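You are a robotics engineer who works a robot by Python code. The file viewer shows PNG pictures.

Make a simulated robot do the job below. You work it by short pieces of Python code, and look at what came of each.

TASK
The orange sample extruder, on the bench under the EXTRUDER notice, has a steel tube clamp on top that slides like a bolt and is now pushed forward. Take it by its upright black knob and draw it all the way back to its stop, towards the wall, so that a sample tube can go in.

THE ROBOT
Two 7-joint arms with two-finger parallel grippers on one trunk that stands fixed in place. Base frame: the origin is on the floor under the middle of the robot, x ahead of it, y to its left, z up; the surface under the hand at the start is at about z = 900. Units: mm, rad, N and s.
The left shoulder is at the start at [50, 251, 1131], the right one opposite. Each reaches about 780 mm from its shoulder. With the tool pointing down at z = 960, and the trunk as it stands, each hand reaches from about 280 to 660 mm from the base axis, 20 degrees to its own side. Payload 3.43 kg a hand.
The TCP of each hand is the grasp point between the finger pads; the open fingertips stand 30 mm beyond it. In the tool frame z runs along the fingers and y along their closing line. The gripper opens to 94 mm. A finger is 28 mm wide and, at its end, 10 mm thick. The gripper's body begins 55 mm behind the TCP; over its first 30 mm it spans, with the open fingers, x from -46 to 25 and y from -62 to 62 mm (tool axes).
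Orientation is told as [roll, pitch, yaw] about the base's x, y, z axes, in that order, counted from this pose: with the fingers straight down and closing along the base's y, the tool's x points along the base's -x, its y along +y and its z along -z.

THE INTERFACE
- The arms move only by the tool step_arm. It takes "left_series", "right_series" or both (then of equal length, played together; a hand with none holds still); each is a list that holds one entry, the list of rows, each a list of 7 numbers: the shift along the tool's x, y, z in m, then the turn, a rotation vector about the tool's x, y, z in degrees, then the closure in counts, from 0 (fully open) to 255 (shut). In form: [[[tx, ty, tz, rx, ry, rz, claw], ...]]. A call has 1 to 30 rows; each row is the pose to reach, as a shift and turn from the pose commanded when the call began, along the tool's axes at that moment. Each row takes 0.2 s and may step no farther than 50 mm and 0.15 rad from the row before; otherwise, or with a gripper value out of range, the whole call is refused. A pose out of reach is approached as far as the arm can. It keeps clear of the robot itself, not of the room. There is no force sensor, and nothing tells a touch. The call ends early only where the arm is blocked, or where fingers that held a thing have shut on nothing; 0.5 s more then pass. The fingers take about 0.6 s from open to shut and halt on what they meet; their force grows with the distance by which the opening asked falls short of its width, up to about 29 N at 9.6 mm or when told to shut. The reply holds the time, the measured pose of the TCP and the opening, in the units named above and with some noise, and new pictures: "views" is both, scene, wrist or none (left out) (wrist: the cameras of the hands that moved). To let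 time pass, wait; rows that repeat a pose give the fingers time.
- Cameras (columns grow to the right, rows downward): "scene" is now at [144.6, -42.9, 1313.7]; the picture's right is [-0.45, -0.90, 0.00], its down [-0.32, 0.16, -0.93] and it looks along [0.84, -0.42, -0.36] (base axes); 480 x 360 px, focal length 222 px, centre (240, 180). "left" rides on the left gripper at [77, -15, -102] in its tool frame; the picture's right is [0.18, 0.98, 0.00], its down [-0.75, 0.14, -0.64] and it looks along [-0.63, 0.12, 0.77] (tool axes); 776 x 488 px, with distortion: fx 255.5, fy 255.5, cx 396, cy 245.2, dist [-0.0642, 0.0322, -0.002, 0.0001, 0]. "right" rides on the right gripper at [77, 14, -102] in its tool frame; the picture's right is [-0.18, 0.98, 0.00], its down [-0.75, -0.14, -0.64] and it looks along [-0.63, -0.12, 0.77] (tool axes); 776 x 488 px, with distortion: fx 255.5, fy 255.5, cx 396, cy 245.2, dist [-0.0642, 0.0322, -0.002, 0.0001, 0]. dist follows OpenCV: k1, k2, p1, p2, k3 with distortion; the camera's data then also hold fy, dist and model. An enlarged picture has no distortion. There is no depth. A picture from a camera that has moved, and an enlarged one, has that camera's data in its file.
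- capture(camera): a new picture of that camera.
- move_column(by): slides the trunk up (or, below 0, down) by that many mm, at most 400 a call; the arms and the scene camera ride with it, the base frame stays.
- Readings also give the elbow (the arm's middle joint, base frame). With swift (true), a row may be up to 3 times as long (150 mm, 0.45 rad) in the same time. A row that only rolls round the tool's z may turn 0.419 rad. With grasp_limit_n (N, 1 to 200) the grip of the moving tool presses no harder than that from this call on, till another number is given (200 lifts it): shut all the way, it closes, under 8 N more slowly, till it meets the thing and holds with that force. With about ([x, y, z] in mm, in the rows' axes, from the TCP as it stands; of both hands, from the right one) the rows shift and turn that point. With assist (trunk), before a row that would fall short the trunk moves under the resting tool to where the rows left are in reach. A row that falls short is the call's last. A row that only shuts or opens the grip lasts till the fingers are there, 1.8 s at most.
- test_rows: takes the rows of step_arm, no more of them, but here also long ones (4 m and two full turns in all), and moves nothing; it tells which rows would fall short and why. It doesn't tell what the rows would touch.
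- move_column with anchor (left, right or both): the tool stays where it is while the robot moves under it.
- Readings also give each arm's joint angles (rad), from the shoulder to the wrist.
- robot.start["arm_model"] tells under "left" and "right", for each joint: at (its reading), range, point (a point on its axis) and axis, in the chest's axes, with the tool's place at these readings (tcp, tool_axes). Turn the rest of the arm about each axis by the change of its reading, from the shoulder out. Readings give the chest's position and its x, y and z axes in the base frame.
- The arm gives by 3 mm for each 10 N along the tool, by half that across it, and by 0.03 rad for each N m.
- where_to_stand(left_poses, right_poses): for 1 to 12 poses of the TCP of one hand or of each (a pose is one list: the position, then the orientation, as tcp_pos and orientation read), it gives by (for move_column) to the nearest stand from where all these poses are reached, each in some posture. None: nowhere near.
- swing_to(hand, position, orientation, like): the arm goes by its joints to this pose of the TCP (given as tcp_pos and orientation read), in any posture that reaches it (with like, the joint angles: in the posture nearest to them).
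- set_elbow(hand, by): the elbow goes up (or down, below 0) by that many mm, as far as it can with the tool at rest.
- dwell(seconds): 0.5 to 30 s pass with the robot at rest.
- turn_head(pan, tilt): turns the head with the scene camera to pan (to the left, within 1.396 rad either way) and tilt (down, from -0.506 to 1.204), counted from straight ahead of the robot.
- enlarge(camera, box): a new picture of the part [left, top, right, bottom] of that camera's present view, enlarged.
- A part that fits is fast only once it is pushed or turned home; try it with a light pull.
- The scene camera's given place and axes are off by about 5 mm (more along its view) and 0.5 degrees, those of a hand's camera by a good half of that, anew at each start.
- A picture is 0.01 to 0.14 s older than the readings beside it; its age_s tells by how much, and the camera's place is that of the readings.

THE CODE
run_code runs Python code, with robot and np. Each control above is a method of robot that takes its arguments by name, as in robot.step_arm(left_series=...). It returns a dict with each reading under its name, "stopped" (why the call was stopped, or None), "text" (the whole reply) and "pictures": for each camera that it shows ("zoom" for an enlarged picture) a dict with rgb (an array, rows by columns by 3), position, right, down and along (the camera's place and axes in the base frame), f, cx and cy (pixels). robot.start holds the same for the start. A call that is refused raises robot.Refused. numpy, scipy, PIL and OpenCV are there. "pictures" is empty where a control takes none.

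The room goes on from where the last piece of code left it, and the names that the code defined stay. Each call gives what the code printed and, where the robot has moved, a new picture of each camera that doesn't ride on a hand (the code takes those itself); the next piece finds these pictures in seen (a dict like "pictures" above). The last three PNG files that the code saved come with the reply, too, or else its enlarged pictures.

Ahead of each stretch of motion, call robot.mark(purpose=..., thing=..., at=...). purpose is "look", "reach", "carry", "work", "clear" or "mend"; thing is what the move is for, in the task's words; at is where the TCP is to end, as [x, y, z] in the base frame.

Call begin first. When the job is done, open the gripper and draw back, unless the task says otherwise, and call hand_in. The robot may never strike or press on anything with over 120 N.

Request:
begin()

```text
The code runs in /workdir/runs/start0.
time_s: 0.0
left_tcp_pos: [279.9, -15.0, 1337.5]
left_orientation: [-0.003, -0.002, 0.002]
left_opening: 94.2
left_joint angles: [2.625, -0.021, -1.587, 1.028, -0.576, 2.011, -1.857]
left_elbow: [197.4, 225.6, 1388.0]
right_tcp_pos: [371.8, -422.0, 1318.1]
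right_orientation: [0.001, -0.001, 0.002]
right_opening: 94.1
right_joint angles: [-0.199, 2.543, 0.405, 1.063, 2.438, -2.011, 0.012]
right_elbow: [116.7, -414.2, 1373.5]
trunk travel left (down, up): [-347.0, 85.0]
chest position: [-0.1, -0.3, 1131.3]
chest axes: [[1.0, 0.0, 0.0], [0.0, 1.0, 0.0], [0.0, 0.0, 1.0]]
head pan, tilt: [-0.461, 0.368]
at 0 s; pictures: scene
```

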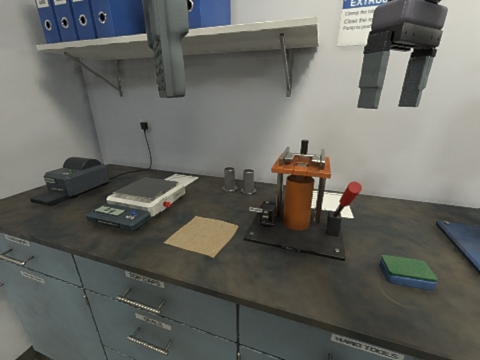

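```python
from PIL import Image
print(robot.start.keys())
print(robot.start['text'])
print(robot.start['arm_model'])
def save(p,name): Image.fromarray(np.asarray(p['rgb']).astype(np.uint8)).save(name)
def meta(p): return {k:v for k,v in p.items() if k!='rgb'}
z=robot.enlarge(camera='scene',box=[240,125,380,265])
Z0=z['pictures']['zoom']; print(meta(Z0), Z0['rgb'].shape); save(Z0,'z0.png')
r=robot.capture(camera='right'); R0=r['pictures']['right']; print(meta(R0)); save(R0,'r0.png')
l=robot.capture(camera='left'); L0=l['pictures']['left']; print(meta(L0)); save(L0,'l0.png')
```

```text
dict_keys(['stopped', 'text', 'time_s', 'left_tcp_pos', 'left_orientation', 'left_opening', 'left_joint angles', 'left_elbow', 'right_tcp_pos', 'right_orientation', 'right_opening', 'right_joint angles', 'right_elbow', 'trunk travel left (down, up)', 'chest position', 'chest axes', 'head pan, tilt', 'pictures', 'arm_model'])
time_s: 0.0
left_tcp_pos: [279.9, -15.0, 1337.5]
left_orientation: [-0.003, -0.002, 0.002]
left_opening: 94.2
left_joint angles: [2.625, -0.021, -1.587, 1.028, -0.576, 2.011, -1.857]
left_elbow: [197.4, 225.6, 1388.0]
right_tcp_pos: [371.8, -422.0, 1318.1]
right_orientation: [0.001, -0.001, 0.002]
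right_opening: 94.1
right_joint angles: [-0.199, 2.543, 0.405, 1.063, 2.438, -2.011, 0.012]
right_elbow: [116.7, -414.2, 1373.5]
trunk travel left (down, up): [-347.0, 85.0]
chest position: [-0.1, -0.3, 1131.3]
chest axes: [[1.0, 0.0, 0.0], [0.0, 1.0, 0.0], [0.0, 0.0, 1.0]]
head pan, tilt: [-0.461, 0.368]
{'left': {'at': [2.62567, -0.02112, -1.5865, 1.02887, -0.57526, 2.00992, -1.85738], 'range': [[-1.15192, 2.96706], [-0.40143, 2.56563], [-2.56563, 2.56563], [0.03491, 2.51327], [-2.86234, 2.86234], [-2.00713, 2.00713], [-3.00197, 3.00197]], 'point': [[50.0, 186.7, 0.0], [50.0, 251.1, 0.0], [94.0, 249.3, 77.6], [196.8, 224.9, 258.3], [229.0, 154.9, 312.7], [279.3, -14.9, 396.2], [279.3, -15.0, 341.2]], 'axis': [[0.0, -1.0, 0.0], [-0.8699, 0.0, 0.4933], [-0.4932, 0.0211, -0.8697], [0.8699, 0.0157, -0.493], [-0.2572, 0.8673, -0.4262], [0.9588, 0.2839, -0.0009], [0.0006, 0.0014, 1.0]], 'slides': [False, False, False, False, False, False, False], 'tcp': [279.2, -15.2, 206.2], 'tool_axes': [[-1.0, -0.0013, 0.0006], [-0.0013, 1.0, -0.0014], [-0.0006, -0.0014, -1.0]]}, 'right': {'at': [-0.19932, 2.54277, 0.40544, 1.06273, 2.43753, -2.00992, 0.01134], 'range': [[-1.15192, 2.96706], [-0.40143, 2.56563], [-2.56563, 2.56563], [0.03491, 2.51327], [-2.86234, 2.86234], [-2.00713, 2.00713], [-3.00197, 3.00197]], 'point': [[50.0, -186.7, 0.0], [50.0, -251.1, 0.0], [64.6, -301.5, 72.3], [117.6, -412.4, 241.7], [194.7, -424.4, 294.7], [371.9, -422.4, 377.9], [371.9, -422.4, 322.9]], 'axis': [[0.0, -1.0, 0.0], [-0.9802, 0.0, 0.1981], [0.1636, -0.5637, 0.8096], [-0.2839, 0.7591, 0.5858], [0.905, 0.0104, 0.4252], [0.0114, -0.9999, 0.0001], [0.0, -0.0001, -1.0]], 'slides': [False, False, False, False, False, False, False], 'tcp': [371.9, -422.4, 187.9], 'tool_axes': [[-1.0, 0.0, 0.0], [0.0, 1.0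, -0.0001], [0.0, -0.0001, -1.0]]}}
{'position': array([ 144.6,  -42.9, 1313.7]), 'right': array([-0.4453, -0.8954,  0.    ]), 'down': array([-0.3225,  0.1604, -0.9329]), 'along': array([ 0.8353, -0.4154, -0.3602]), 'f': 571.0, 'cx': 60.0, 'cy': 141.4, 'age_s': 0.034} (360, 480, 3)
{'position': array([ 295.2, -407.3, 1420.3]), 'right': array([ 0.1835,  0.983 , -0.0018]), 'down': array([ 0.7537, -0.1396,  0.6423]), 'along': array([ 0.6311, -0.1192, -0.7665]), 'f': 255.5, 'cx': 396.0, 'cy': 245.2, 'fy': 255.5, 'dist': array([-0.0642,  0.0322, -0.002 ,  0.0001,  0.    ]), 'model': 'radial', 'age_s': 0.049}
{'position': array([ 202.2,  -30.7, 1440.6]), 'right': array([-1.854e-01,  9.827e-01, -8.000e-04]), 'down': array([0.7531, 0.1426, 0.6424]), 'along': array([ 0.6314,  0.1185, -0.7664]), 'f': 255.5, 'cx': 396.0, 'cy': 245.2, 'fy': 255.5, 'dist': array([-0.0642,  0.0322, -0.002 ,  0.0001,  0.    ]), 'model': 'radial', 'age_s': 0.023}
at 0 s; pictures: z0.png, r0.png, l0.png
```

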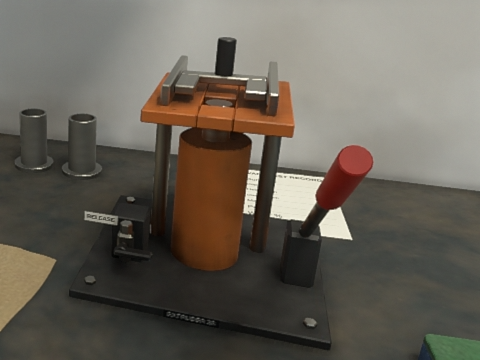

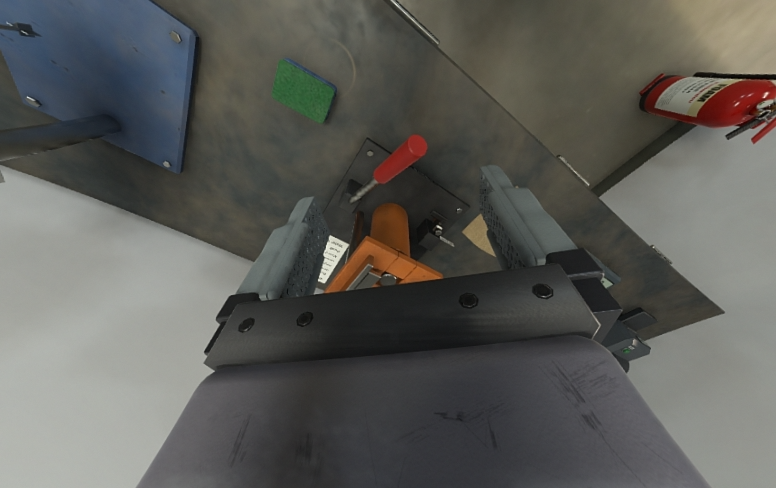

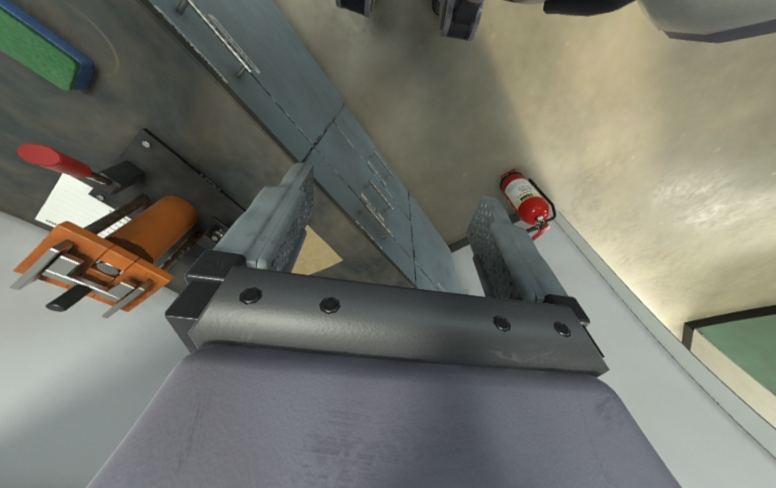

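```python
z=robot.enlarge(camera='scene',box=[265,130,345,190]); Z1=z['pictures']['zoom']; print(meta(Z1), Z1['rgb'].shape)
z=robot.enlarge(camera='left',box=[0,205,190,335]); Z2=z['pictures']['zoom']; print(meta(Z2), Z2['rgb'].shape)
z=robot.enlarge(camera='right',box=[310,190,480,300]); Z3=z['pictures']['zoom']; print(meta(Z3), Z3['rgb'].shape)
def saveup(p,name,k=2):
    im=Image.fromarray(np.asarray(p['rgb']).astype(np.uint8)); im.resize((im.width*k,im.height*k),Image.BICUBIC).save(name)
saveup(Z1,'z1.png');save(Z2,'z2.png');save(Z3,'z3.png')
```

```text
{'position': array([ 144.6,  -42.9, 1313.7]), 'right': array([-0.4453, -0.8954,  0.    ]), 'down': array([-0.3225,  0.1604, -0.9329]), 'along': array([ 0.8353, -0.4154, -0.3602]), 'f': 1332.3, 'cx': -150.0, 'cy': 300.0, 'age_s': 0.034} (360, 480, 3)
{'position': array([ 202.2,  -30.7, 1440.6]), 'right': array([-1.854e-01,  9.827e-01, -8.000e-04]), 'down': array([0.7531, 0.1426, 0.6424]), 'along': array([ 0.6314,  0.1185, -0.7664]), 'f': 927.1, 'cx': 1475.4, 'cy': 148.8, 'age_s': 0.023} (487, 776, 3)
{'position': array([ 295.2, -407.3, 1420.3]), 'right': array([ 0.1835,  0.983 , -0.0018]), 'down': array([ 0.7537, -0.1396,  0.6423]), 'along': array([ 0.6311, -0.1192, -0.7665]), 'f': 1120.8, 'cx': 392.3, 'cy': 244.0, 'age_s': 0.049} (487, 776, 3)
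at 0 s; pictures: z1.png, z2.png, z3.png
```

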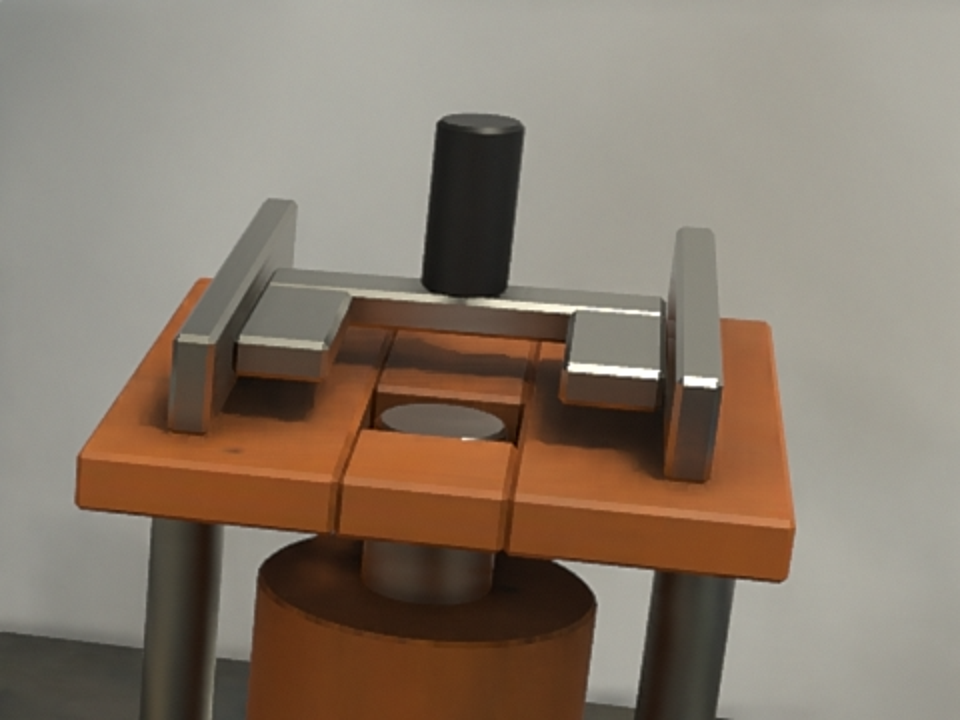

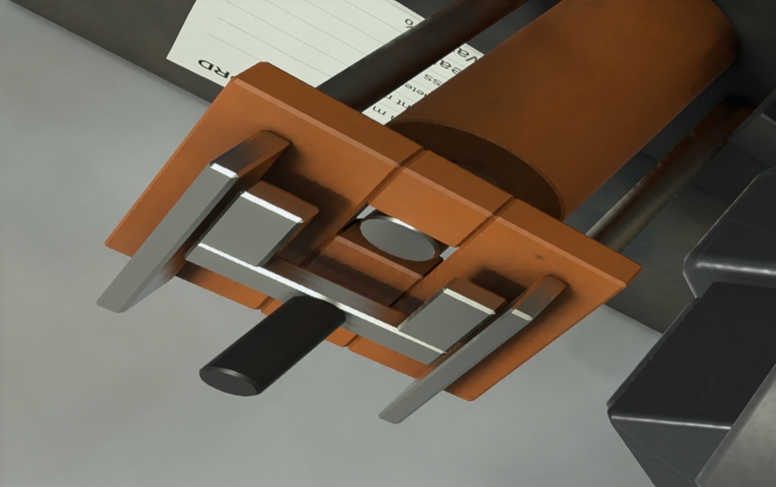

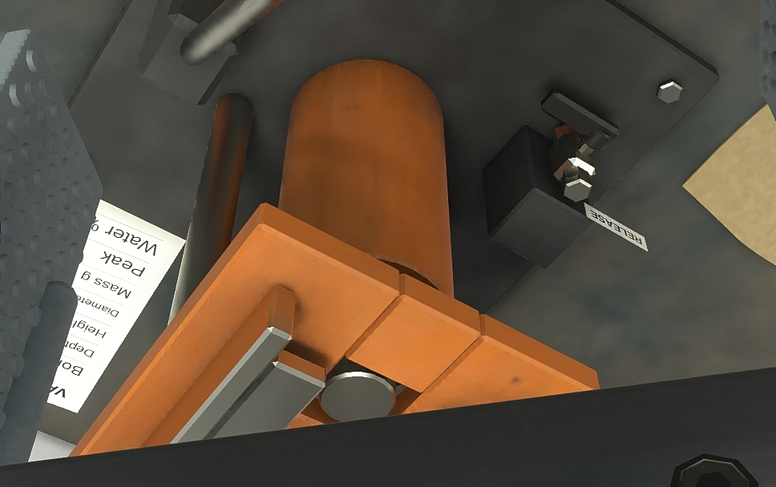

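```python
np.set_printoptions(precision=3,suppress=True)
def ray(p,u,v):
    d=np.array(p['along'])+np.array(p['right'])*(u-p['cx'])/p['f']+np.array(p['down'])*(v-p['cy'])/p['f']
    return np.array(p['position'],float), d/np.linalg.norm(d)
def tri(*obs):
    A=np.zeros((3,3));b=np.zeros(3);rs=[]
    for p,u,v in obs:
        o,d=ray(p,u,v);M=np.eye(3)-np.outer(d,d);A+=M;b+=M@o;rs.append((o,M))
    x=np.linalg.solve(A,b)
    return x,[round(float(np.linalg.norm(M@(x-o))),1) for o,M in rs]
def proj(p,X):
    d=np.array(X)-p['position'];z=d@p['along']
    return np.array([p['cx']+p['f']*(d@p['right'])/z,p['cy']+p['f']*(d@p['down'])/z])
def onz(p,u,v,z):
    o,d=ray(p,u,v);return o+d*(z-o[2])/d[2]
pts={'knobtop':[(Z1,240,61.5),(Z2,228,381)],
'knobbase':[(Z1,233,143),(Z2,315,308)],
'FR':[(Z1,396,261.5),(Z2,234,78),(Z3,260,223)],
'FL':[(Z1,40,227.5),(Z2,627,285)],
'BR':[(Z1,384,161),(Z2,106,243)],
'BL':[(Z1,100,139.5),(Z2,471,401)],
'ram':[(Z1,221,210.5),(Z2,399,238),(Z3,357,397)],
'rRF':[(Z1,350.5,190),(Z2,223,170),(Z3,278,334)],
'rRB':[(Z1,348,115),(Z2,108,307)],
'rLF':[(Z1,98,169.5),(Z2,521,314)],
'rLB':[(Z1,140.5,100.5),(Z2,389,419)]}
P={}
for k,o in pts.items():
    P[k],e=tri(*o);print(k,P[k],e)
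for a,b in [('FR','BR'),('FL','BL'),('rRF','rRB'),('rLF','rLB'),('FR','FL'),('BR','BL'),('rRF','rLF')]:
    d=P[b]-P[a];print(a,b,d,np.linalg.norm(d),np.degrees(np.arctan2(d[1],d[0])))
```

```text
knobtop [ 652.456 -517.628 1185.91 ] [3.6, 3.6]
knobbase [ 651.237 -517.568 1144.258] [3.6, 3.6]
FR [ 521.947 -495.846 1124.16 ] [3.2, 3.2, 0.2]
FL [ 635.399 -388.801 1121.655] [2.4, 2.4]
BR [ 648.892 -625.413 1122.277] [3.5, 3.5]
BL [ 765.008 -519.404 1119.808] [3.0, 3.0]
ram [ 616.052 -481.499 1122.697] [3.2, 3.1, 1.1]
rRF [ 551.596 -495.141 1148.481] [3.1, 3.1, 0.4]
rRB [ 667.268 -613.455 1145.498] [3.6, 3.6]
rLF [ 634.808 -419.829 1146.082] [2.7, 2.7]
rLB [ 746.981 -532.59  1145.454] [3.0, 3.0]
FR BR [ 126.945 -129.567   -1.883] 181.40082589403383 -45.58579315167204
FL BL [ 129.608 -130.602   -1.847] 184.00747733299016 -45.21888389317087
rRF rRB [ 115.672 -118.314   -2.983] 165.49071329195573 -45.64683855668048
rLF rLB [ 112.174 -112.761   -0.627] 159.05457167365378 -45.14957881919382
FR FL [113.452 107.045  -2.505] 156.00086868377628 43.335491980498894
BR BL [116.116 106.01   -2.469] 157.24839466116282 42.39500265619297
rRF rLF [83.212 75.311 -2.399] 112.25734453695208 42.14681209868213
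at 0 s; pictures: none, as the robot has not moved
```

```python
from scipy.spatial.transform import Rotation as Rot
from scipy.optimize import least_squares
import cv2
S0=robot.start['pictures']['scene']; print(meta(S0))
for uv in [(0,133),(150,150),(480,193)]: print('wall foot',onz(Z0,*uv,900))
for uv in [(0,232),(240,304),(440,360)]: print('bench front',onz(S0,*uv,900))
def und(p,u,v):
    K=np.array([[p['f'],0,p['cx']],[0,p['f'],p['cy']],[0,0,1.]])
    q=cv2.undistortPoints(np.array([[[u,v]]],float),K,np.array(p['dist']),P=K)[0,0];return (p,q[0],q[1])
print('red top',tri((Z0,356,158),und(R0,418,145),und(L0,37,154)))
print('bolt R',tri((Z0,310,321),und(R0,370,153),und(L0,146,144)))
print('bolt L',tri((Z0,90,278),(Z3,669,92)))
R_ref=np.diag([-1.,1,-1])
def Rof(o): return Rot.from_euler('xyz',o).as_matrix()@R_ref
def oof(R): return Rot.from_matrix(R@R_ref.T).as_euler('xyz')
am=robot.start['arm_model']['right']
def fk(q,chest=np.array([0,0,1131.3])):
    R=np.eye(3);t=np.zeros(3);J=[]
    for i in range(7):
        p=np.array(am['point'][i]);a=np.array(am['axis'][i]);a=a/np.linalg.norm(a)
        J.append(R@p+t+chest)
        Ri=Rot.from_rotvec(a*(q[i]-am['at'][i])).as_matrix()
        t=R@(p-Ri@p)+t;R=R@Ri
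    return R@np.array(am['tcp'])+t+chest,R@np.array(am['tool_axes']).T,J
print(fk([0,0,0,1.57,0,0,0])[:2])
def toolR(yaw,tilt,camtop):
    y=np.radians(yaw);t=np.radians(tilt)
    z=np.array([np.cos(y)*np.cos(t),np.sin(y)*np.cos(t),-np.sin(t)])
    yy=np.array([-np.sin(y),np.cos(y),0])*(-1 if camtop else 1)
    return np.column_stack([np.cross(yy,z),yy,z])
def row(p0,R0_,p,R,c):
    return list(map(float,R0_.T@(np.array(p)-p0)/1000))+list(map(float,np.degrees(Rot.from_matrix(R0_.T@R).as_rotvec())))+[c]
p0=np.array(robot.start['right_tcp_pos']);Rs=Rof(robot.start['right_orientation'])
D=np.array([np.cos(np.radians(-46)),np.sin(np.radians(-46)),0]);K=np.array([652,-517,1172.])
for camtop in (0,1):
  for tilt in (20,30,38):
    Rg=toolR(-46,tilt,camtop)
    rows=[row(p0,Rs,K-90*Rg[:,2],Rg,0),row(p0,Rs,K,Rg,0),row(p0,Rs,K+40*D,Rg,0),row(p0,Rs,K+70*D,Rg,0)]
    try: print(camtop,tilt,robot.test_rows(right_series=[rows])['text'])
    except robot.Refused as e: print(camtop,tilt,'refused',e)
```

```text
{'position': array([ 144.6,  -42.9, 1313.7]), 'right': array([-0.445, -0.895,  0.   ]), 'down': array([-0.323,  0.16 , -0.933]), 'along': array([ 0.835, -0.415, -0.36 ]), 'f': 222.0, 'cx': 240.0, 'cy': 180.0, 'age_s': 0.034}
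wall foot [1203.501 -429.372  900.   ]
wall foot [ 984.993 -655.424  900.   ]
wall foot [  590.047 -1028.993   900.   ]
bench front [1031.855  378.988  900.   ]
bench front [ 452.155 -195.844  900.   ]
bench front [ 208.564 -447.488  900.   ]
red top (array([ 384.673, -401.721, 1156.604]), [3.4, 0.8, 3.9])
bolt R (array([ 459.921, -490.457,  930.135]), [3.0, 1.3, 3.8])
bolt L (array([ 628.794, -324.012,  927.149]), [1.9, 1.9])
(array([ 547.926, -251.096,  813.182]), array([[-0.001, -0.   ,  1.   ],
       [ 0.   ,  1.   ,  0.   ],
       [-1.   ,  0.   , -0.001]]))
0 20 every row is in reach
0 30 right hand would fall short: row 4 (row 4: joint 1, 2 at its end (1 is at the shoulder); short by 17.0 mm and 0.0 rad; another posture of the arm reaches the last pose; with assist the robot looks for a place from which the rows are in reach)
0 38 right hand would fall short: row 3, 4 (row 3: joint 1, 2 at its end (1 is at the shoulder); short by 7.0 mm and 0.0 rad; no clear posture reaches the last pose from here; with assist the robot looks for a place from which the rows are in reach)
1 20 right hand would fall short: row 1 (row 1: joint 2, 6 at its end (1 is at the shoulder); short by 227.0 mm and 2.251 rad; another posture of the arm reaches the last pose; with assist the robot looks for a place from which the rows are in reach)
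1 30 right hand would fall short: row 1, 4 (row 1: joint 2, 6 at its end (1 is at the shoulder); short by 221.0 mm and 2.164 rad; another posture of the arm reaches the last pose; with assist the robot looks for a place from which the rows are in reach)
1 38 right hand would fall short: row 1, 3, 4 (row 1: joint 2, 6 at its end (1 is at the shoulder); short by 222.0 mm and 2.129 rad; no clear posture reaches the last pose from here; with assist the robot looks for a place from which the rows are in reach)
at 0 s; pictures: scene
```

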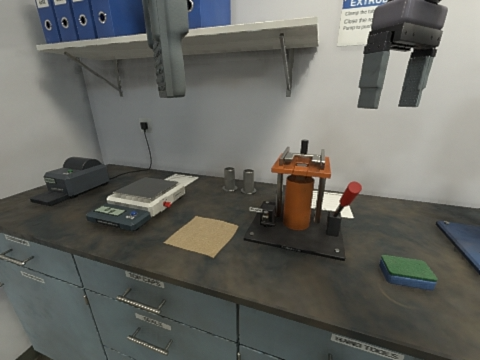

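```python
def camkey(p): return tuple(np.round(p['position']/15))
def pert(p,e):
    Rr=Rot.from_rotvec(e[3:]).as_matrix();q=dict(p);q['position']=p['position']+e[:3]
    for k in('right','down','along'):q[k]=Rr@p[k]
    return q
def model(m):
    x,y,z,a,W,F,B,rw,rf,rb,rh,ks,kb,kt,ramh=m
    d=np.array([np.cos(a),np.sin(a),0]);l=np.array([-np.sin(a),np.cos(a),0]);o=np.array([x,y,z]);u=np.array([0,0,1.])
    f=lambda s,t,h:o+s*d+t*l+h*u
    return dict(ram=f(0,0,ramh),FR=f(F,-W,0),FL=f(F,W,0),BR=f(B,-W,0),BL=f(B,W,0),rRF=f(rf,-rw,rh),rLF=f(rf,rw,rh),rRB=f(rb,-rw,rh),rLB=f(rb,rw,rh),knobbase=f(ks,0,kb),knobtop=f(ks,0,kt))
m0=np.array([616,-481,1122,np.radians(-45),78,-55,128,56,-35,128,24,50,22,64,0])
cid=lambda p:0 if abs(p['position'][0]-144.6)<3 else (1 if abs(p['position'][0]-202)<3 else 2)
free=[[(Z0,356,158),und(R0,418,145),und(L0,37,154)],[(Z0,310,321),und(R0,370,153),und(L0,146,144)],[(Z0,90,278),(Z3,669,92)]]
def res(v):
    M=model(v[:15]);E=v[15:33].reshape(3,6);r=[]
    for k,o in pts.items():
        for p,u,w in o: r+=list((proj(pert(p,E[cid(p)]),M[k])-[u,w])/(2.0 if k!='knobbase' else 4))
    for X,o in zip(v[33:].reshape(-1,3),free):
        for p,u,w in o: r+=list((proj(pert(p,E[cid(p)]),X)-[u,w])/1.5)
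    for i,s in enumerate((1,.55,.55)): r+=list(E[i,:3]/(4*s))+list(E[i,3:]/(0.007*s))
    return np.array(r)
v0=np.r_[m0,np.zeros(18),np.concatenate([tri(*o)[0] for o in free])]
s=least_squares(res,v0);sd=np.sqrt(np.diag(np.linalg.inv(s.jac.T@s.jac)))
print(s.x[:15],np.degrees(s.x[3]),s.cost);print(sd[:15]);print(s.x[15:33].reshape(3,6));print(s.x[33:])
M=model(s.x[:15]);print(M['knobtop'],M['knobbase']);Ecam=s.x[15:33].reshape(3,6);mfit=s.x[:15]
a=s.x[3];D=np.array([np.cos(a),np.sin(a),0]);K=M['knobtop']-[0,0,15]
for yaw in (-45,-38,-30):
  for tilt in (28,32,36):
    Rg=toolR(yaw,tilt,0);T=K-12*Rg[:,2]
    rows=[row(p0,Rs,T-80*Rg[:,2],Rg,0),row(p0,Rs,T,Rg,0)]+[row(p0,Rs,T+k*D,Rg,0) for k in (40,50,60,70,80)]
    print(yaw,tilt,robot.test_rows(right_series=[rows])['text'][:150])
```

```text
[ 618.866 -482.438 1121.937   -0.791   77.998  -56.492  120.191   56.224
  -35.949  119.832   24.65    45.912   22.401   64.023   -1.081] -45.34084118189723 5.830882321875436
[4.748 3.506 3.905 0.004 0.783 1.975 2.927 0.586 1.862 2.935 0.915 6.268
 2.598 2.109 1.158]
[[-3.506  0.427  0.235 -0.    -0.002 -0.   ]
 [ 2.201  0.05  -1.302  0.004 -0.     0.002]
 [-1.141 -0.179  1.231  0.001 -0.002 -0.   ]]
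[ 385.28  -401.779 1155.493  461.357 -491.345  927.158  628.293 -324.572
  927.197]
[ 651.137 -515.095 1185.961] [ 651.137 -515.095 1144.338]
-45 28 right hand would fall short: row 7 (row 7: joint 1, 2 at its end (1 is at the shoulder); short by 10.0 mm and 0.0 rad; another posture of the arm reac
-45 32 right hand would fall short: row 6, 7 (row 6: joint 1, 2 at its end (1 is at the shoulder); short by 9.0 mm and 0.0 rad; the last pose is in reach wit
-45 36 right hand would fall short: row 5, 6, 7 (row 5: joint 1, 2 at its end (1 is at the shoulder); short by 10.0 mm and 0.0 rad; no clear posture reaches 
-38 28 every row is in reach
-38 32 right hand would fall short: row 7 (row 7: joint 1, 2 at its end (1 is at the shoulder); short by 6.0 mm and 0.0 rad; another posture of the arm reach
-38 36 right hand would fall short: row 6, 7 (row 6: joint 1, 2 at its end (1 is at the shoulder); short by 8.0 mm and 0.0 rad; the last pose is in reach wit
-30 28 every row is in reach
-30 32 every row is in reach
-30 36 right hand would fall short: row 7 (row 7: joint 1, 2 at its end (1 is at the shoulder); short by 9.0 mm and 0.0 rad; the last pose is in reach with t
at 0 s; pictures: scene
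```

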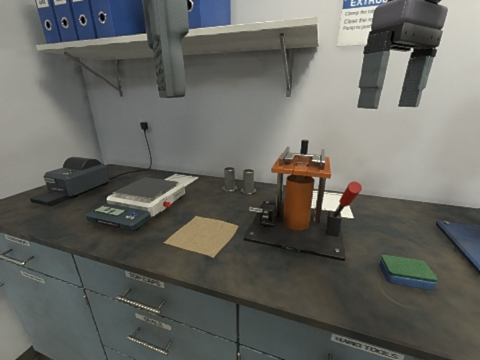

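```python
Rg=toolR(-35,32,0);T=K-12*Rg[:,2];Pre=T-70*Rg[:,2]
cmd={'p':p0.copy(),'R':Rs.copy(),'c':0}
def mkrows(p,R,c,n,ease=True):
    rv=Rot.from_matrix(cmd['R'].T@R).as_rotvec();rows=[]
    for i in range(1,n+1):
        t=i/n;s_=t*t*(3-2*t) if ease else t
        rows.append(row(cmd['p'],cmd['R'],cmd['p']+(p-cmd['p'])*s_,cmd['R']@Rot.from_rotvec(rv*s_).as_matrix(),int(round(cmd['c']+(c-cmd['c'])*s_))))
    return rows
def go(p,R,c,n,ease=True,**kw):
    r=robot.step_arm(right_series=[mkrows(p,R,c,n,ease)],**kw)
    cmd.update(p=np.array(p,float),R=R.copy(),c=c);print(r['text']);print('stopped',r['stopped'],'aim',p);return r
t=robot.test_rows(right_series=[mkrows(Pre,Rg,110,14)]);print(t['text'])
if 'every row' in t['text']:
    robot.mark(purpose='reach',thing='black knob of the tube clamp',at=[float(x) for x in T])
    r=go(Pre,Rg,110,14,views='both')
    R1=r['pictures']['right'];save(R1,'r1.png');print(meta(R1))
    Z4=robot.enlarge(camera='scene',box=[220,90,400,225])['pictures']['zoom'];saveup(Z4,'z4.png')
    L1=robot.capture(camera='left')['pictures']['left'];save(L1,'l1.png')
```

```text
every row is in reach
time_s: 3.2
left_tcp_pos: [280.0, -14.9, 1337.6]
left_orientation: [-0.003, -0.002, 0.002]
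left_opening: 94.2
left_joint angles: [2.625, -0.021, -1.587, 1.028, -0.576, 2.011, -1.857]
left_elbow: [197.4, 225.6, 1388.0]
right_tcp_pos: [593.1, -476.6, 1215.3]
right_orientation: [0.004, -1.008, -0.616]
right_opening: 53.9
right_joint angles: [-0.555, 2.374, 0.581, 1.414, 1.34, -1.0, 1.19]
right_elbow: [182.6, -448.8, 1305.9]
right joints allow a turn about the tool's z of: [1.92, -4.189]
trunk travel left (down, up): [-347.0, 85.0]
chest position: [-0.1, -0.3, 1131.2]
chest axes: [[1.0, 0.0, 0.0], [0.0, 1.0, 0.0], [0.0, 0.0, 1.0]]
head pan, tilt: [-0.461, 0.368]
stopped None aim [ 594.173 -475.209 1214.414]
{'position': array([ 497.7, -391.3, 1203.5]), 'right': array([0.645, 0.748, 0.157]), 'down': array([-0.198, -0.036,  0.98 ]), 'along': array([ 0.738, -0.663,  0.125]), 'f': 255.5, 'cx': 396.0, 'cy': 245.2, 'fy': 255.5, 'dist': array([-0.064,  0.032, -0.002,  0.   ,  0.   ]), 'model': 'radial', 'age_s': 0.029}
at 3 s; pictures: scene, r1.png, z4.png, l1.png
```

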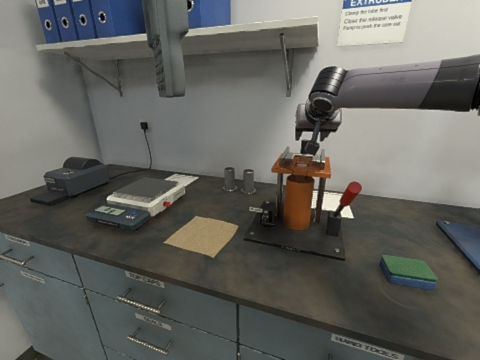

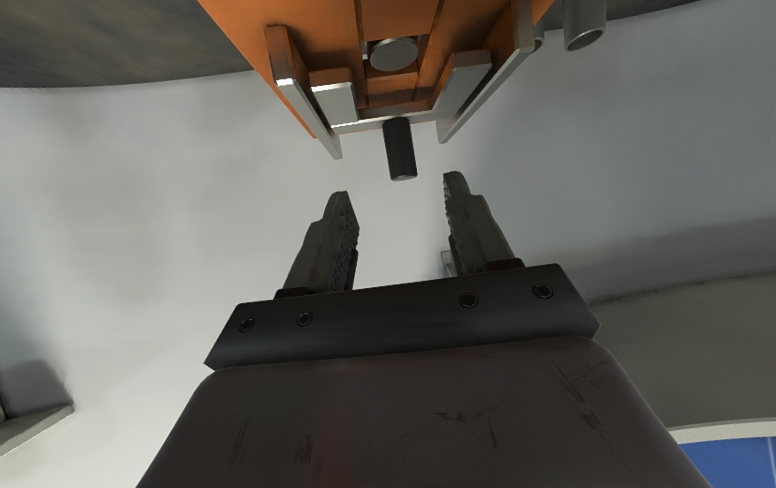

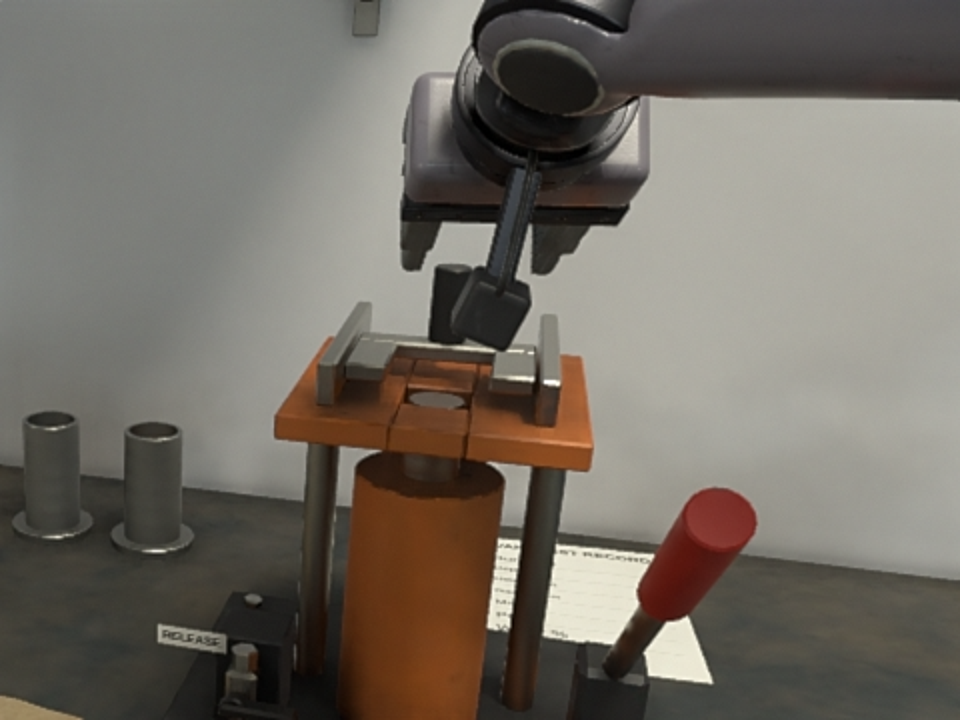

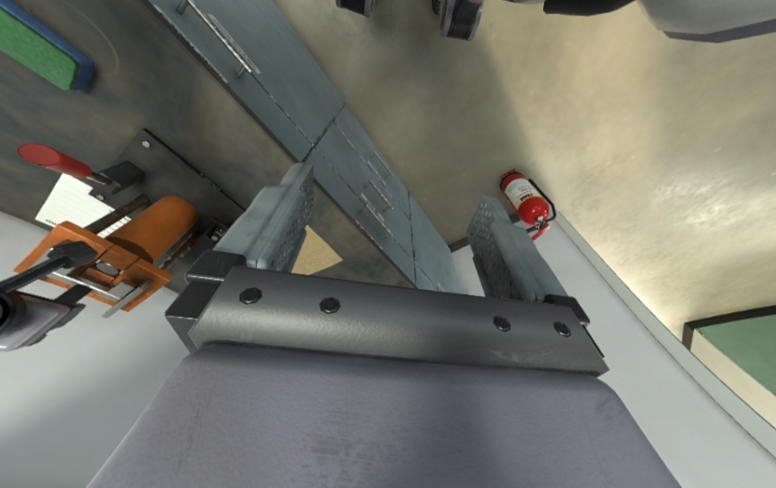

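```python
Z5=robot.enlarge(camera='right',box=[240,0,560,201])['pictures']['zoom'];print(meta(Z5),Z5['rgb'].shape)
from PIL import ImageDraw
def overlay(p,M,name,k=2,gam=0.75):
    im=Image.fromarray((255*(np.asarray(p['rgb'])/255.)**gam).astype(np.uint8));im=im.resize((im.width*k,im.height*k),Image.BICUBIC);d=ImageDraw.Draw(im)
    for n,X in M.items():
        u,v=proj(p,X)*k;d.ellipse([u-3,v-3,u+3,v+3],outline=(0,255,0));d.text((u+5,v),n,fill=(0,255,0));print(n,round(u),round(v))
    im.save(name)
overlay(Z5,M,'z5.png')
print(proj(Z4,R1['position'])*2)
```

```text
{'position': array([ 497.7, -391.3, 1203.5]), 'right': array([0.645, 0.748, 0.157]), 'down': array([-0.198, -0.036,  0.98 ]), 'along': array([ 0.738, -0.663,  0.125]), 'f': 600.1, 'cx': 378.3, 'cy': 591.2, 'age_s': 0.029} (487, 776, 3)
ram 730 308
FR -385 -51
FL 1821 -273
BR 336 704
BL 1050 603
rRF 161 453
rLF 1400 295
rRB 460 807
rLB 969 732
knobbase 738 647
knobtop 779 914
[488.876 314.117]
at 3 s; pictures: z5.png
```

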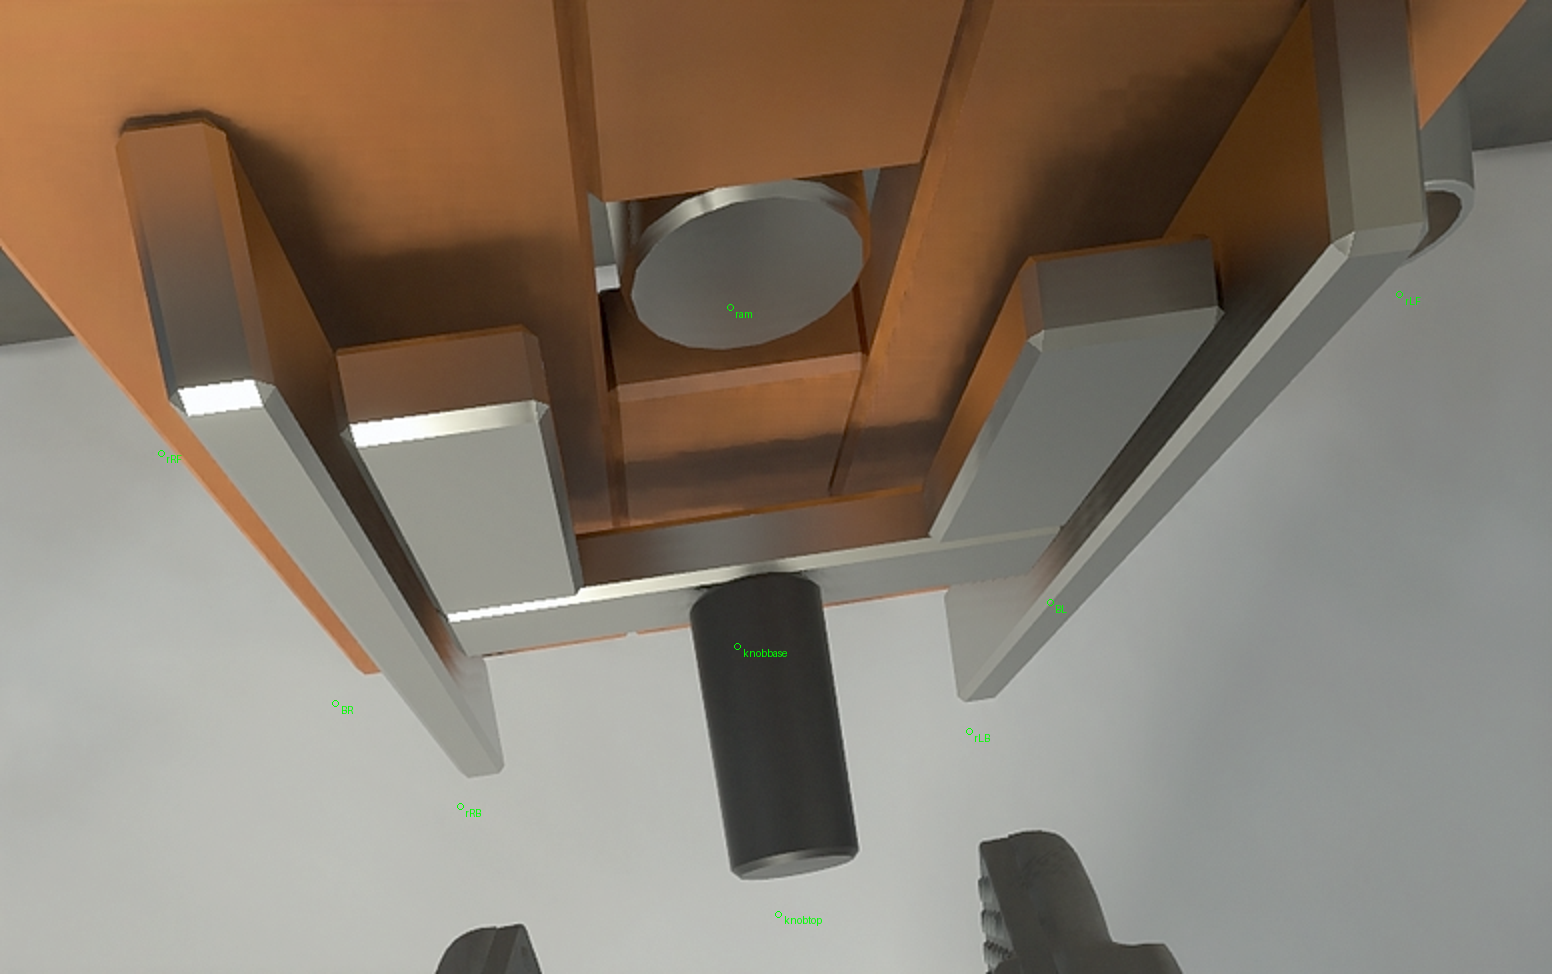

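```python
def pert(p,e):
    C=np.column_stack([p['right'],p['down'],p['along']])
    Rr=Rot.from_rotvec(C@e[3:]).as_matrix();q=dict(p);q['position']=p['position']+C@e[:3]
    for k in('right','down','along'):q[k]=Rr@p[k]
    return q
new={'ram':(749,276),'BR':(364,674),'rRF':(223,410),'rLF':(1380,251),'rRB':(485,774),'rLB':(978,699),'knobbase':(757,599),'knobtop':(795,869)}
pts2={k:list(o)+([(Z5,new[k][0]/2,new[k][1]/2)] if k in new else []) for k,o in pts.items()}
def res(v):
    M=model(v[:15]);E=v[15:39].reshape(4,6);r=[]
    for k,o in pts2.items():
        for p,u,w in o: r+=list((proj(pert(p,E[cid(p)]+(E[3] if p is Z5 else 0)),M[k])-[u,w])/(2.0 if k!='knobbase' else 4))
    for X,o in zip(v[39:].reshape(-1,3),free):
        for p,u,w in o: r+=list((proj(pert(p,E[cid(p)]),X)-[u,w])/1.5)
    for i,s in enumerate((1,.55,.55,.2)): r+=list(E[i,:3]/(4*s))+list(E[i,3:]/(0.007*s))
    return np.array(r)
v0=np.r_[mfit,np.zeros(24),np.concatenate([tri(*o)[0] for o in free])]
s=least_squares(res,v0);sd=np.sqrt(np.diag(np.linalg.inv(s.jac.T@s.jac)))
print(s.x[:15],np.degrees(s.x[3]),s.cost);print(sd[:15]);print(s.x[15:39].reshape(4,6));print(s.x[39:])
M=model(s.x[:15]);print(M['knobtop'],M['knobbase']);Ecam=s.x[15:39].reshape(4,6);mfit=s.x[:15]
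a=s.x[3];D=np.array([np.cos(a),np.sin(a),0]);Lat=np.array([-np.sin(a),np.cos(a),0]);O=s.x[:3]
loc=lambda X:np.array([(X-O)@D,(X-O)@Lat,X[2]-O[2]])
Z5c=pert(Z5,Ecam[2]+Ecam[3]);zb=M['knobbase'][2]
for n,uv in dict(jawR=(445,434),jawL=(1128,337),barfrontR=(510,614),barfrontL=(1000,540),barbackR=(480,655),barbackL=(1020,577)).items(): print(n,loc(onz(Z5c,uv[0]/2,uv[1]/2,zb)))
pm=np.array(r['right_tcp_pos']);Rm=Rof(r['right_orientation'])
for sy in(-27,27):
  for x in (-7,0,7): print('tip',sy,x,proj(Z5c,pm+Rm@[x,sy,30])*2,proj(Z5,pm+Rm@[x,sy,30])*2)
```

```text
[ 628.161 -487.719 1114.58    -0.787   79.23   -58.331  120.84    57.125
  -36.781  121.038   24.866   45.424   22.096   65.176   -1.397] -45.088750733610276 9.706642645014195
[1.611 2.303 2.058 0.003 0.473 1.745 2.62  0.39  1.563 2.323 0.854 3.428
 1.613 1.179 1.063]
[[ 0.696  3.481 -2.821 -0.001 -0.003  0.   ]
 [ 0.477  0.769  3.506 -0.     0.008 -0.001]
 [-1.073  1.281 -0.963 -0.002 -0.004  0.003]
 [ 0.229  0.352  0.02  -0.    -0.     0.   ]]
[ 388.554 -403.867 1150.332  466.714 -495.961  917.151  637.325 -326.644
  916.296]
[ 660.231 -519.889 1179.756] [ 660.231 -519.889 1136.677]
jawR [-20.97  -38.583  22.096]
jawL [-21.646  37.403  22.096]
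barfrontR [ 34.212 -38.913  22.096]
barfrontL [33.016 38.055 22.096]
barbackR [ 50.691 -46.16   22.096]
barbackL [51.311 46.661 22.096]
tip -27 -7 [ 575.523 1058.794] [ 562.687 1073.184]
tip -27 0 [ 560.198 1014.724] [ 547.177 1029.124]
tip -27 7 [543.976 968.072] [530.754 982.47 ]
tip 27 -7 [982.548 993.021] [ 971.881 1008.893]
tip 27 0 [978.645 945.039] [967.91  961.031]
tip 27 7 [974.503 894.117] [963.696 910.226]
at 3 s; pictures: none, as the robot has not moved
```

```python
K=np.array([660.2,-519.9,1165.])
for yaw,tilt in ((-35,32),(-35,30),(-35,28),(-33,30)):
    Rg2=toolR(yaw,tilt,0);T=K-12*Rg2[:,2]
    rows=[row(cmd['p'],cmd['R'],T+k*D,Rg2,110) for k in (0,40,50,60,70,80)]
    print(yaw,tilt,robot.test_rows(right_series=[rows])['text'][:150])
    for k in (0,70): print('  cam',loc(T+k*D+Rg2@[77,14,-102]),'body corners',[loc(T+k*D+Rg2@[25,sy,-55]) for sy in(-62,62)],'tips',[loc(T+k*D+Rg2@[14,sy,30]) for sy in(-37,37)])
```

```text
-35 32 right hand would fall short: row 5, 6 (row 5: joint 1, 2 at its end (1 is at the shoulder); short by 3.0 mm and 0.0 rad; the last pose is in reach wit
  cam [-92.398 -10.33   45.531] body corners [array([-12.713, -73.346,  64.723]), array([-34.434,  48.737,  64.723])] tips [array([ 59.616, -35.084,  29.008]), array([46.653, 37.772, 29.008])]
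  cam [-22.398 -10.33   45.531] body corners [array([ 57.287, -73.346,  64.723]), array([35.566, 48.737, 64.723])] tips [array([129.616, -35.084,  29.008]), array([116.653,  37.772,  29.008])]
-35 30 right hand would fall short: row 6 (row 6: joint 1, 2 at its end (1 is at the shoulder); short by 8.0 mm and 0.0 rad; another posture of the arm reach
  cam [-92.147 -10.285  40.736] body corners [array([-13.162, -73.425,  62.269]), array([-34.884,  48.657,  62.269])] tips [array([ 60.347, -34.954,  29.295]), array([47.384, 37.902, 29.295])]
  cam [-22.147 -10.285  40.736] body corners [array([ 56.838, -73.425,  62.269]), array([35.116, 48.657, 62.269])] tips [array([130.347, -34.954,  29.295]), array([117.384,  37.902,  29.295])]
-35 28 right hand would fall short: row 6 (row 6: joint 1, 2 at its end (1 is at the shoulder); short by 3.0 mm and 0.0 rad; another posture of the arm reach
  cam [-91.732 -10.211  35.952] body corners [array([-13.527, -73.49 ,  59.801]), array([-35.249,  48.592,  59.801])] tips [array([ 61.068, -34.825,  29.608]), array([48.105, 38.03 , 29.608])]
  cam [-21.732 -10.211  35.952] body corners [array([ 56.473, -73.49 ,  59.801]), array([34.751, 48.592, 59.801])] tips [array([131.068, -34.825,  29.608]), array([118.105,  38.03 ,  29.608])]
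-33 30 right hand would fall short: row 6 (row 6: joint 1, 2 at its end (1 is at the shoulder); short by 6.0 mm and 0.0 rad; another posture of the arm reach
  cam [-91.706 -15.08   40.736] body corners [array([-10.565, -75.425,  62.269]), array([-36.534,  45.825,  62.269])] tips [array([ 61.557, -34.411,  29.295]), array([46.059, 37.948, 29.295])]
  cam [-21.706 -15.08   40.736] body corners [array([ 59.435, -75.425,  62.269]), array([33.466, 45.825, 62.269])] tips [array([131.557, -34.411,  29.295]), array([116.059,  37.948,  29.295])]
at 3 s; pictures: scene
```

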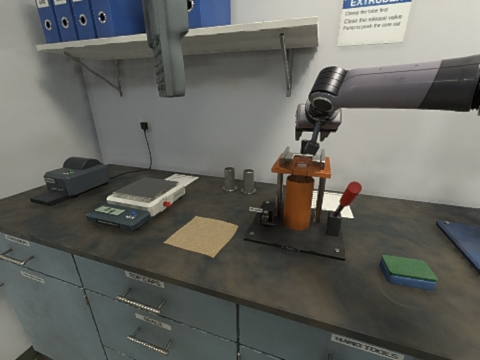

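```python
Rg=toolR(-35,30,0);T=K-12*Rg[:,2]+np.array([0.7,0.9,-0.5])
robot.mark(purpose='reach',thing='black knob of the tube clamp',at=[float(x) for x in T])
r=go(T,Rg,110,7,views='wrist')
Z6=robot.enlarge(camera='right',box=[220,80,580,306])['pictures']['zoom']
pm=np.array(r['right_tcp_pos']);Rm=Rof(r['right_orientation'])
MM=dict(M);MM['grasp']=pm+12*Rm[:,2]
overlay(pert(Z6,Ecam[2]),MM,'z6.png')
Z7=robot.enlarge(camera='scene',box=[250,110,370,200])['pictures']['zoom'];saveup(Z7,'z7.png')
print(Rm.T@(K-pm))
```

```text
time_s: 4.9
left_tcp_pos: [280.0, -15.0, 1337.5]
left_orientation: [-0.003, -0.002, 0.002]
left_opening: 94.2
left_joint angles: [2.627, -0.021, -1.587, 1.028, -0.576, 2.011, -1.857]
left_elbow: [197.4, 225.6, 1388.0]
right_tcp_pos: [652.4, -514.9, 1171.3]
right_orientation: [-0.002, -1.043, -0.613]
right_opening: 53.9
right_joint angles: [-0.806, 2.433, 0.597, 1.133, 1.333, -0.812, 1.147]
right_elbow: [228.1, -434.6, 1283.1]
right joints allow a turn about the tool's z of: [1.92, -4.189]
trunk travel left (down, up): [-347.0, 85.0]
chest position: [-0.0, -0.3, 1131.2]
chest axes: [[1.0, 0.0, -0.0001], [0.0, 1.0, 0.0], [0.0001, 0.0, 1.0]]
head pan, tilt: [-0.461, 0.368]
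stopped None aim [ 652.387 -513.039 1170.5  ]
ram 724 -8
FR -2561 -760
FL 3431 -1333
BR 285 388
BL 1101 261
rRF -338 361
rLF 1909 22
rRB 430 502
rLB 1006 408
knobbase 741 380
knobtop 794 715
grasp 774 606
[ 0.781  0.42  11.169]
at 5 s; pictures: scene, z6.png, z7.png
```

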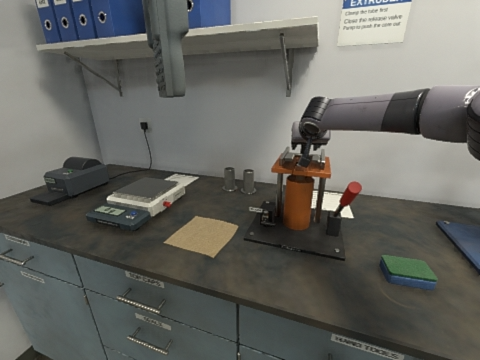

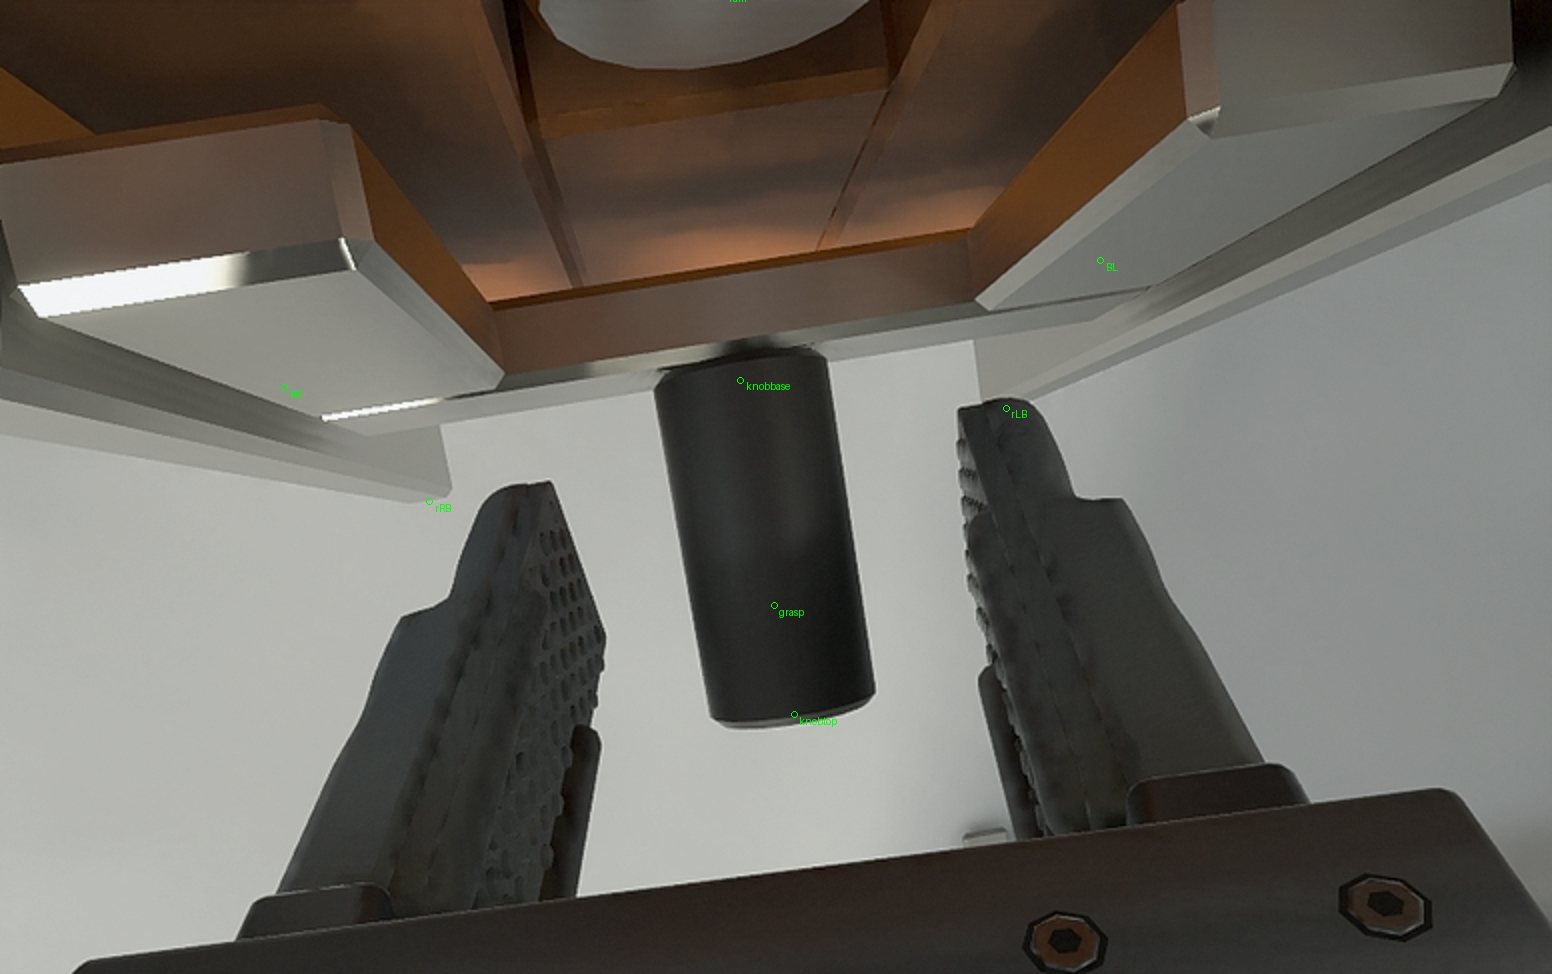

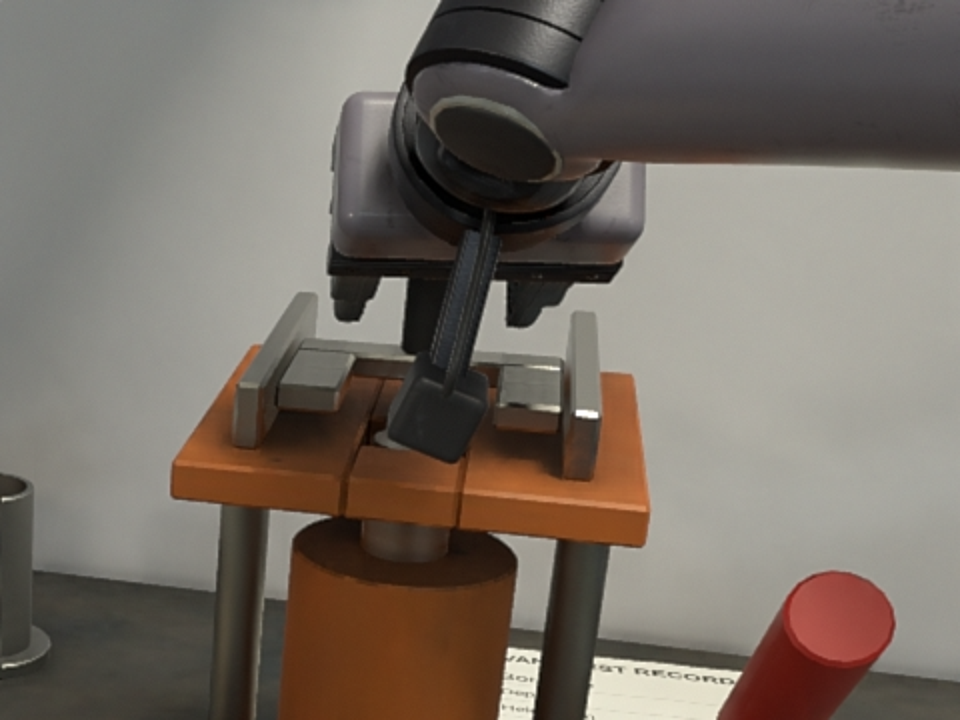

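```python
def brief(r):
    pm=np.array(r['right_tcp_pos']);e=pm-cmd['p']
    print('t',r['time_s'],'tcp',pm,'ori',r['right_orientation'],'open',r['right_opening'],'cmd travel %.1f'%((cmd['p']-T)@D),'meas travel %.1f'%((pm-T)@D),'err',np.array([e@D,e@Lat,e[2]]),r['stopped'],r['right_joint angles'],r['right_elbow'],r['chest position'])
def go(p,R,c,n,ease=True,**kw):
    r=robot.step_arm(right_series=[mkrows(p,R,c,n,ease)],**kw)
    cmd.update(p=np.array(p,float),R=R.copy(),c=c);brief(r);return r
brief(r)
r=go(T,Rg,255,1)
BOX=[220,80,580,306]
G0=robot.enlarge(camera='right',box=BOX)['pictures']['zoom'];save(G0,'g0.png')
if 15<r['right_opening']<28 and not r['stopped']:
    robot.mark(purpose='work',thing='steel tube clamp, drawn back to its stop by its black knob',at=[float(x) for x in T+60*D])
    r=go(T+40*D,Rg,255,8)
    G1=robot.enlarge(camera='right',box=BOX)['pictures']['zoom'];save(G1,'g1.png')
    Z7=robot.enlarge(camera='scene',box=[250,110,370,200])['pictures']['zoom'];saveup(Z7,'z7.png')
```

```text
t 4.9 tcp [ 652.4 -514.9 1171.3] ori [-0.002, -1.043, -0.613] open 53.9 cmd travel 0.0 meas travel 1.3 err [ 1.327 -1.305  0.8  ] None [-0.806, 2.433, 0.597, 1.133, 1.333, -0.812, 1.147] [228.1, -434.6, 1283.1] [-0.0, -0.3, 1131.2]
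t 5.9 tcp [ 651.9 -513.6 1171.7] ori [0.0, -1.046, -0.611] open 25.0 cmd travel 0.0 meas travel 0.1 err [ 0.053 -0.741  1.2  ] None [-0.806, 2.433, 0.597, 1.134, 1.33, -0.81, 1.148] [228.1, -434.6, 1283.1] [-0.1, 0.0, 1131.2]
t 7.8 tcp [ 679.3 -541.1 1171.8] ori [-0.002, -1.041, -0.61] open 25.0 cmd travel 40.0 meas travel 38.9 err [-1.127 -0.751  1.3  ] None [-0.956, 2.487, 0.672, 0.85, 1.478, -0.754, 0.927] [257.7, -424.3, 1259.4] [-0.3, 0.0, 1131.1]
at 8 s; pictures: scene, g0.png, g1.png, z7.png
```

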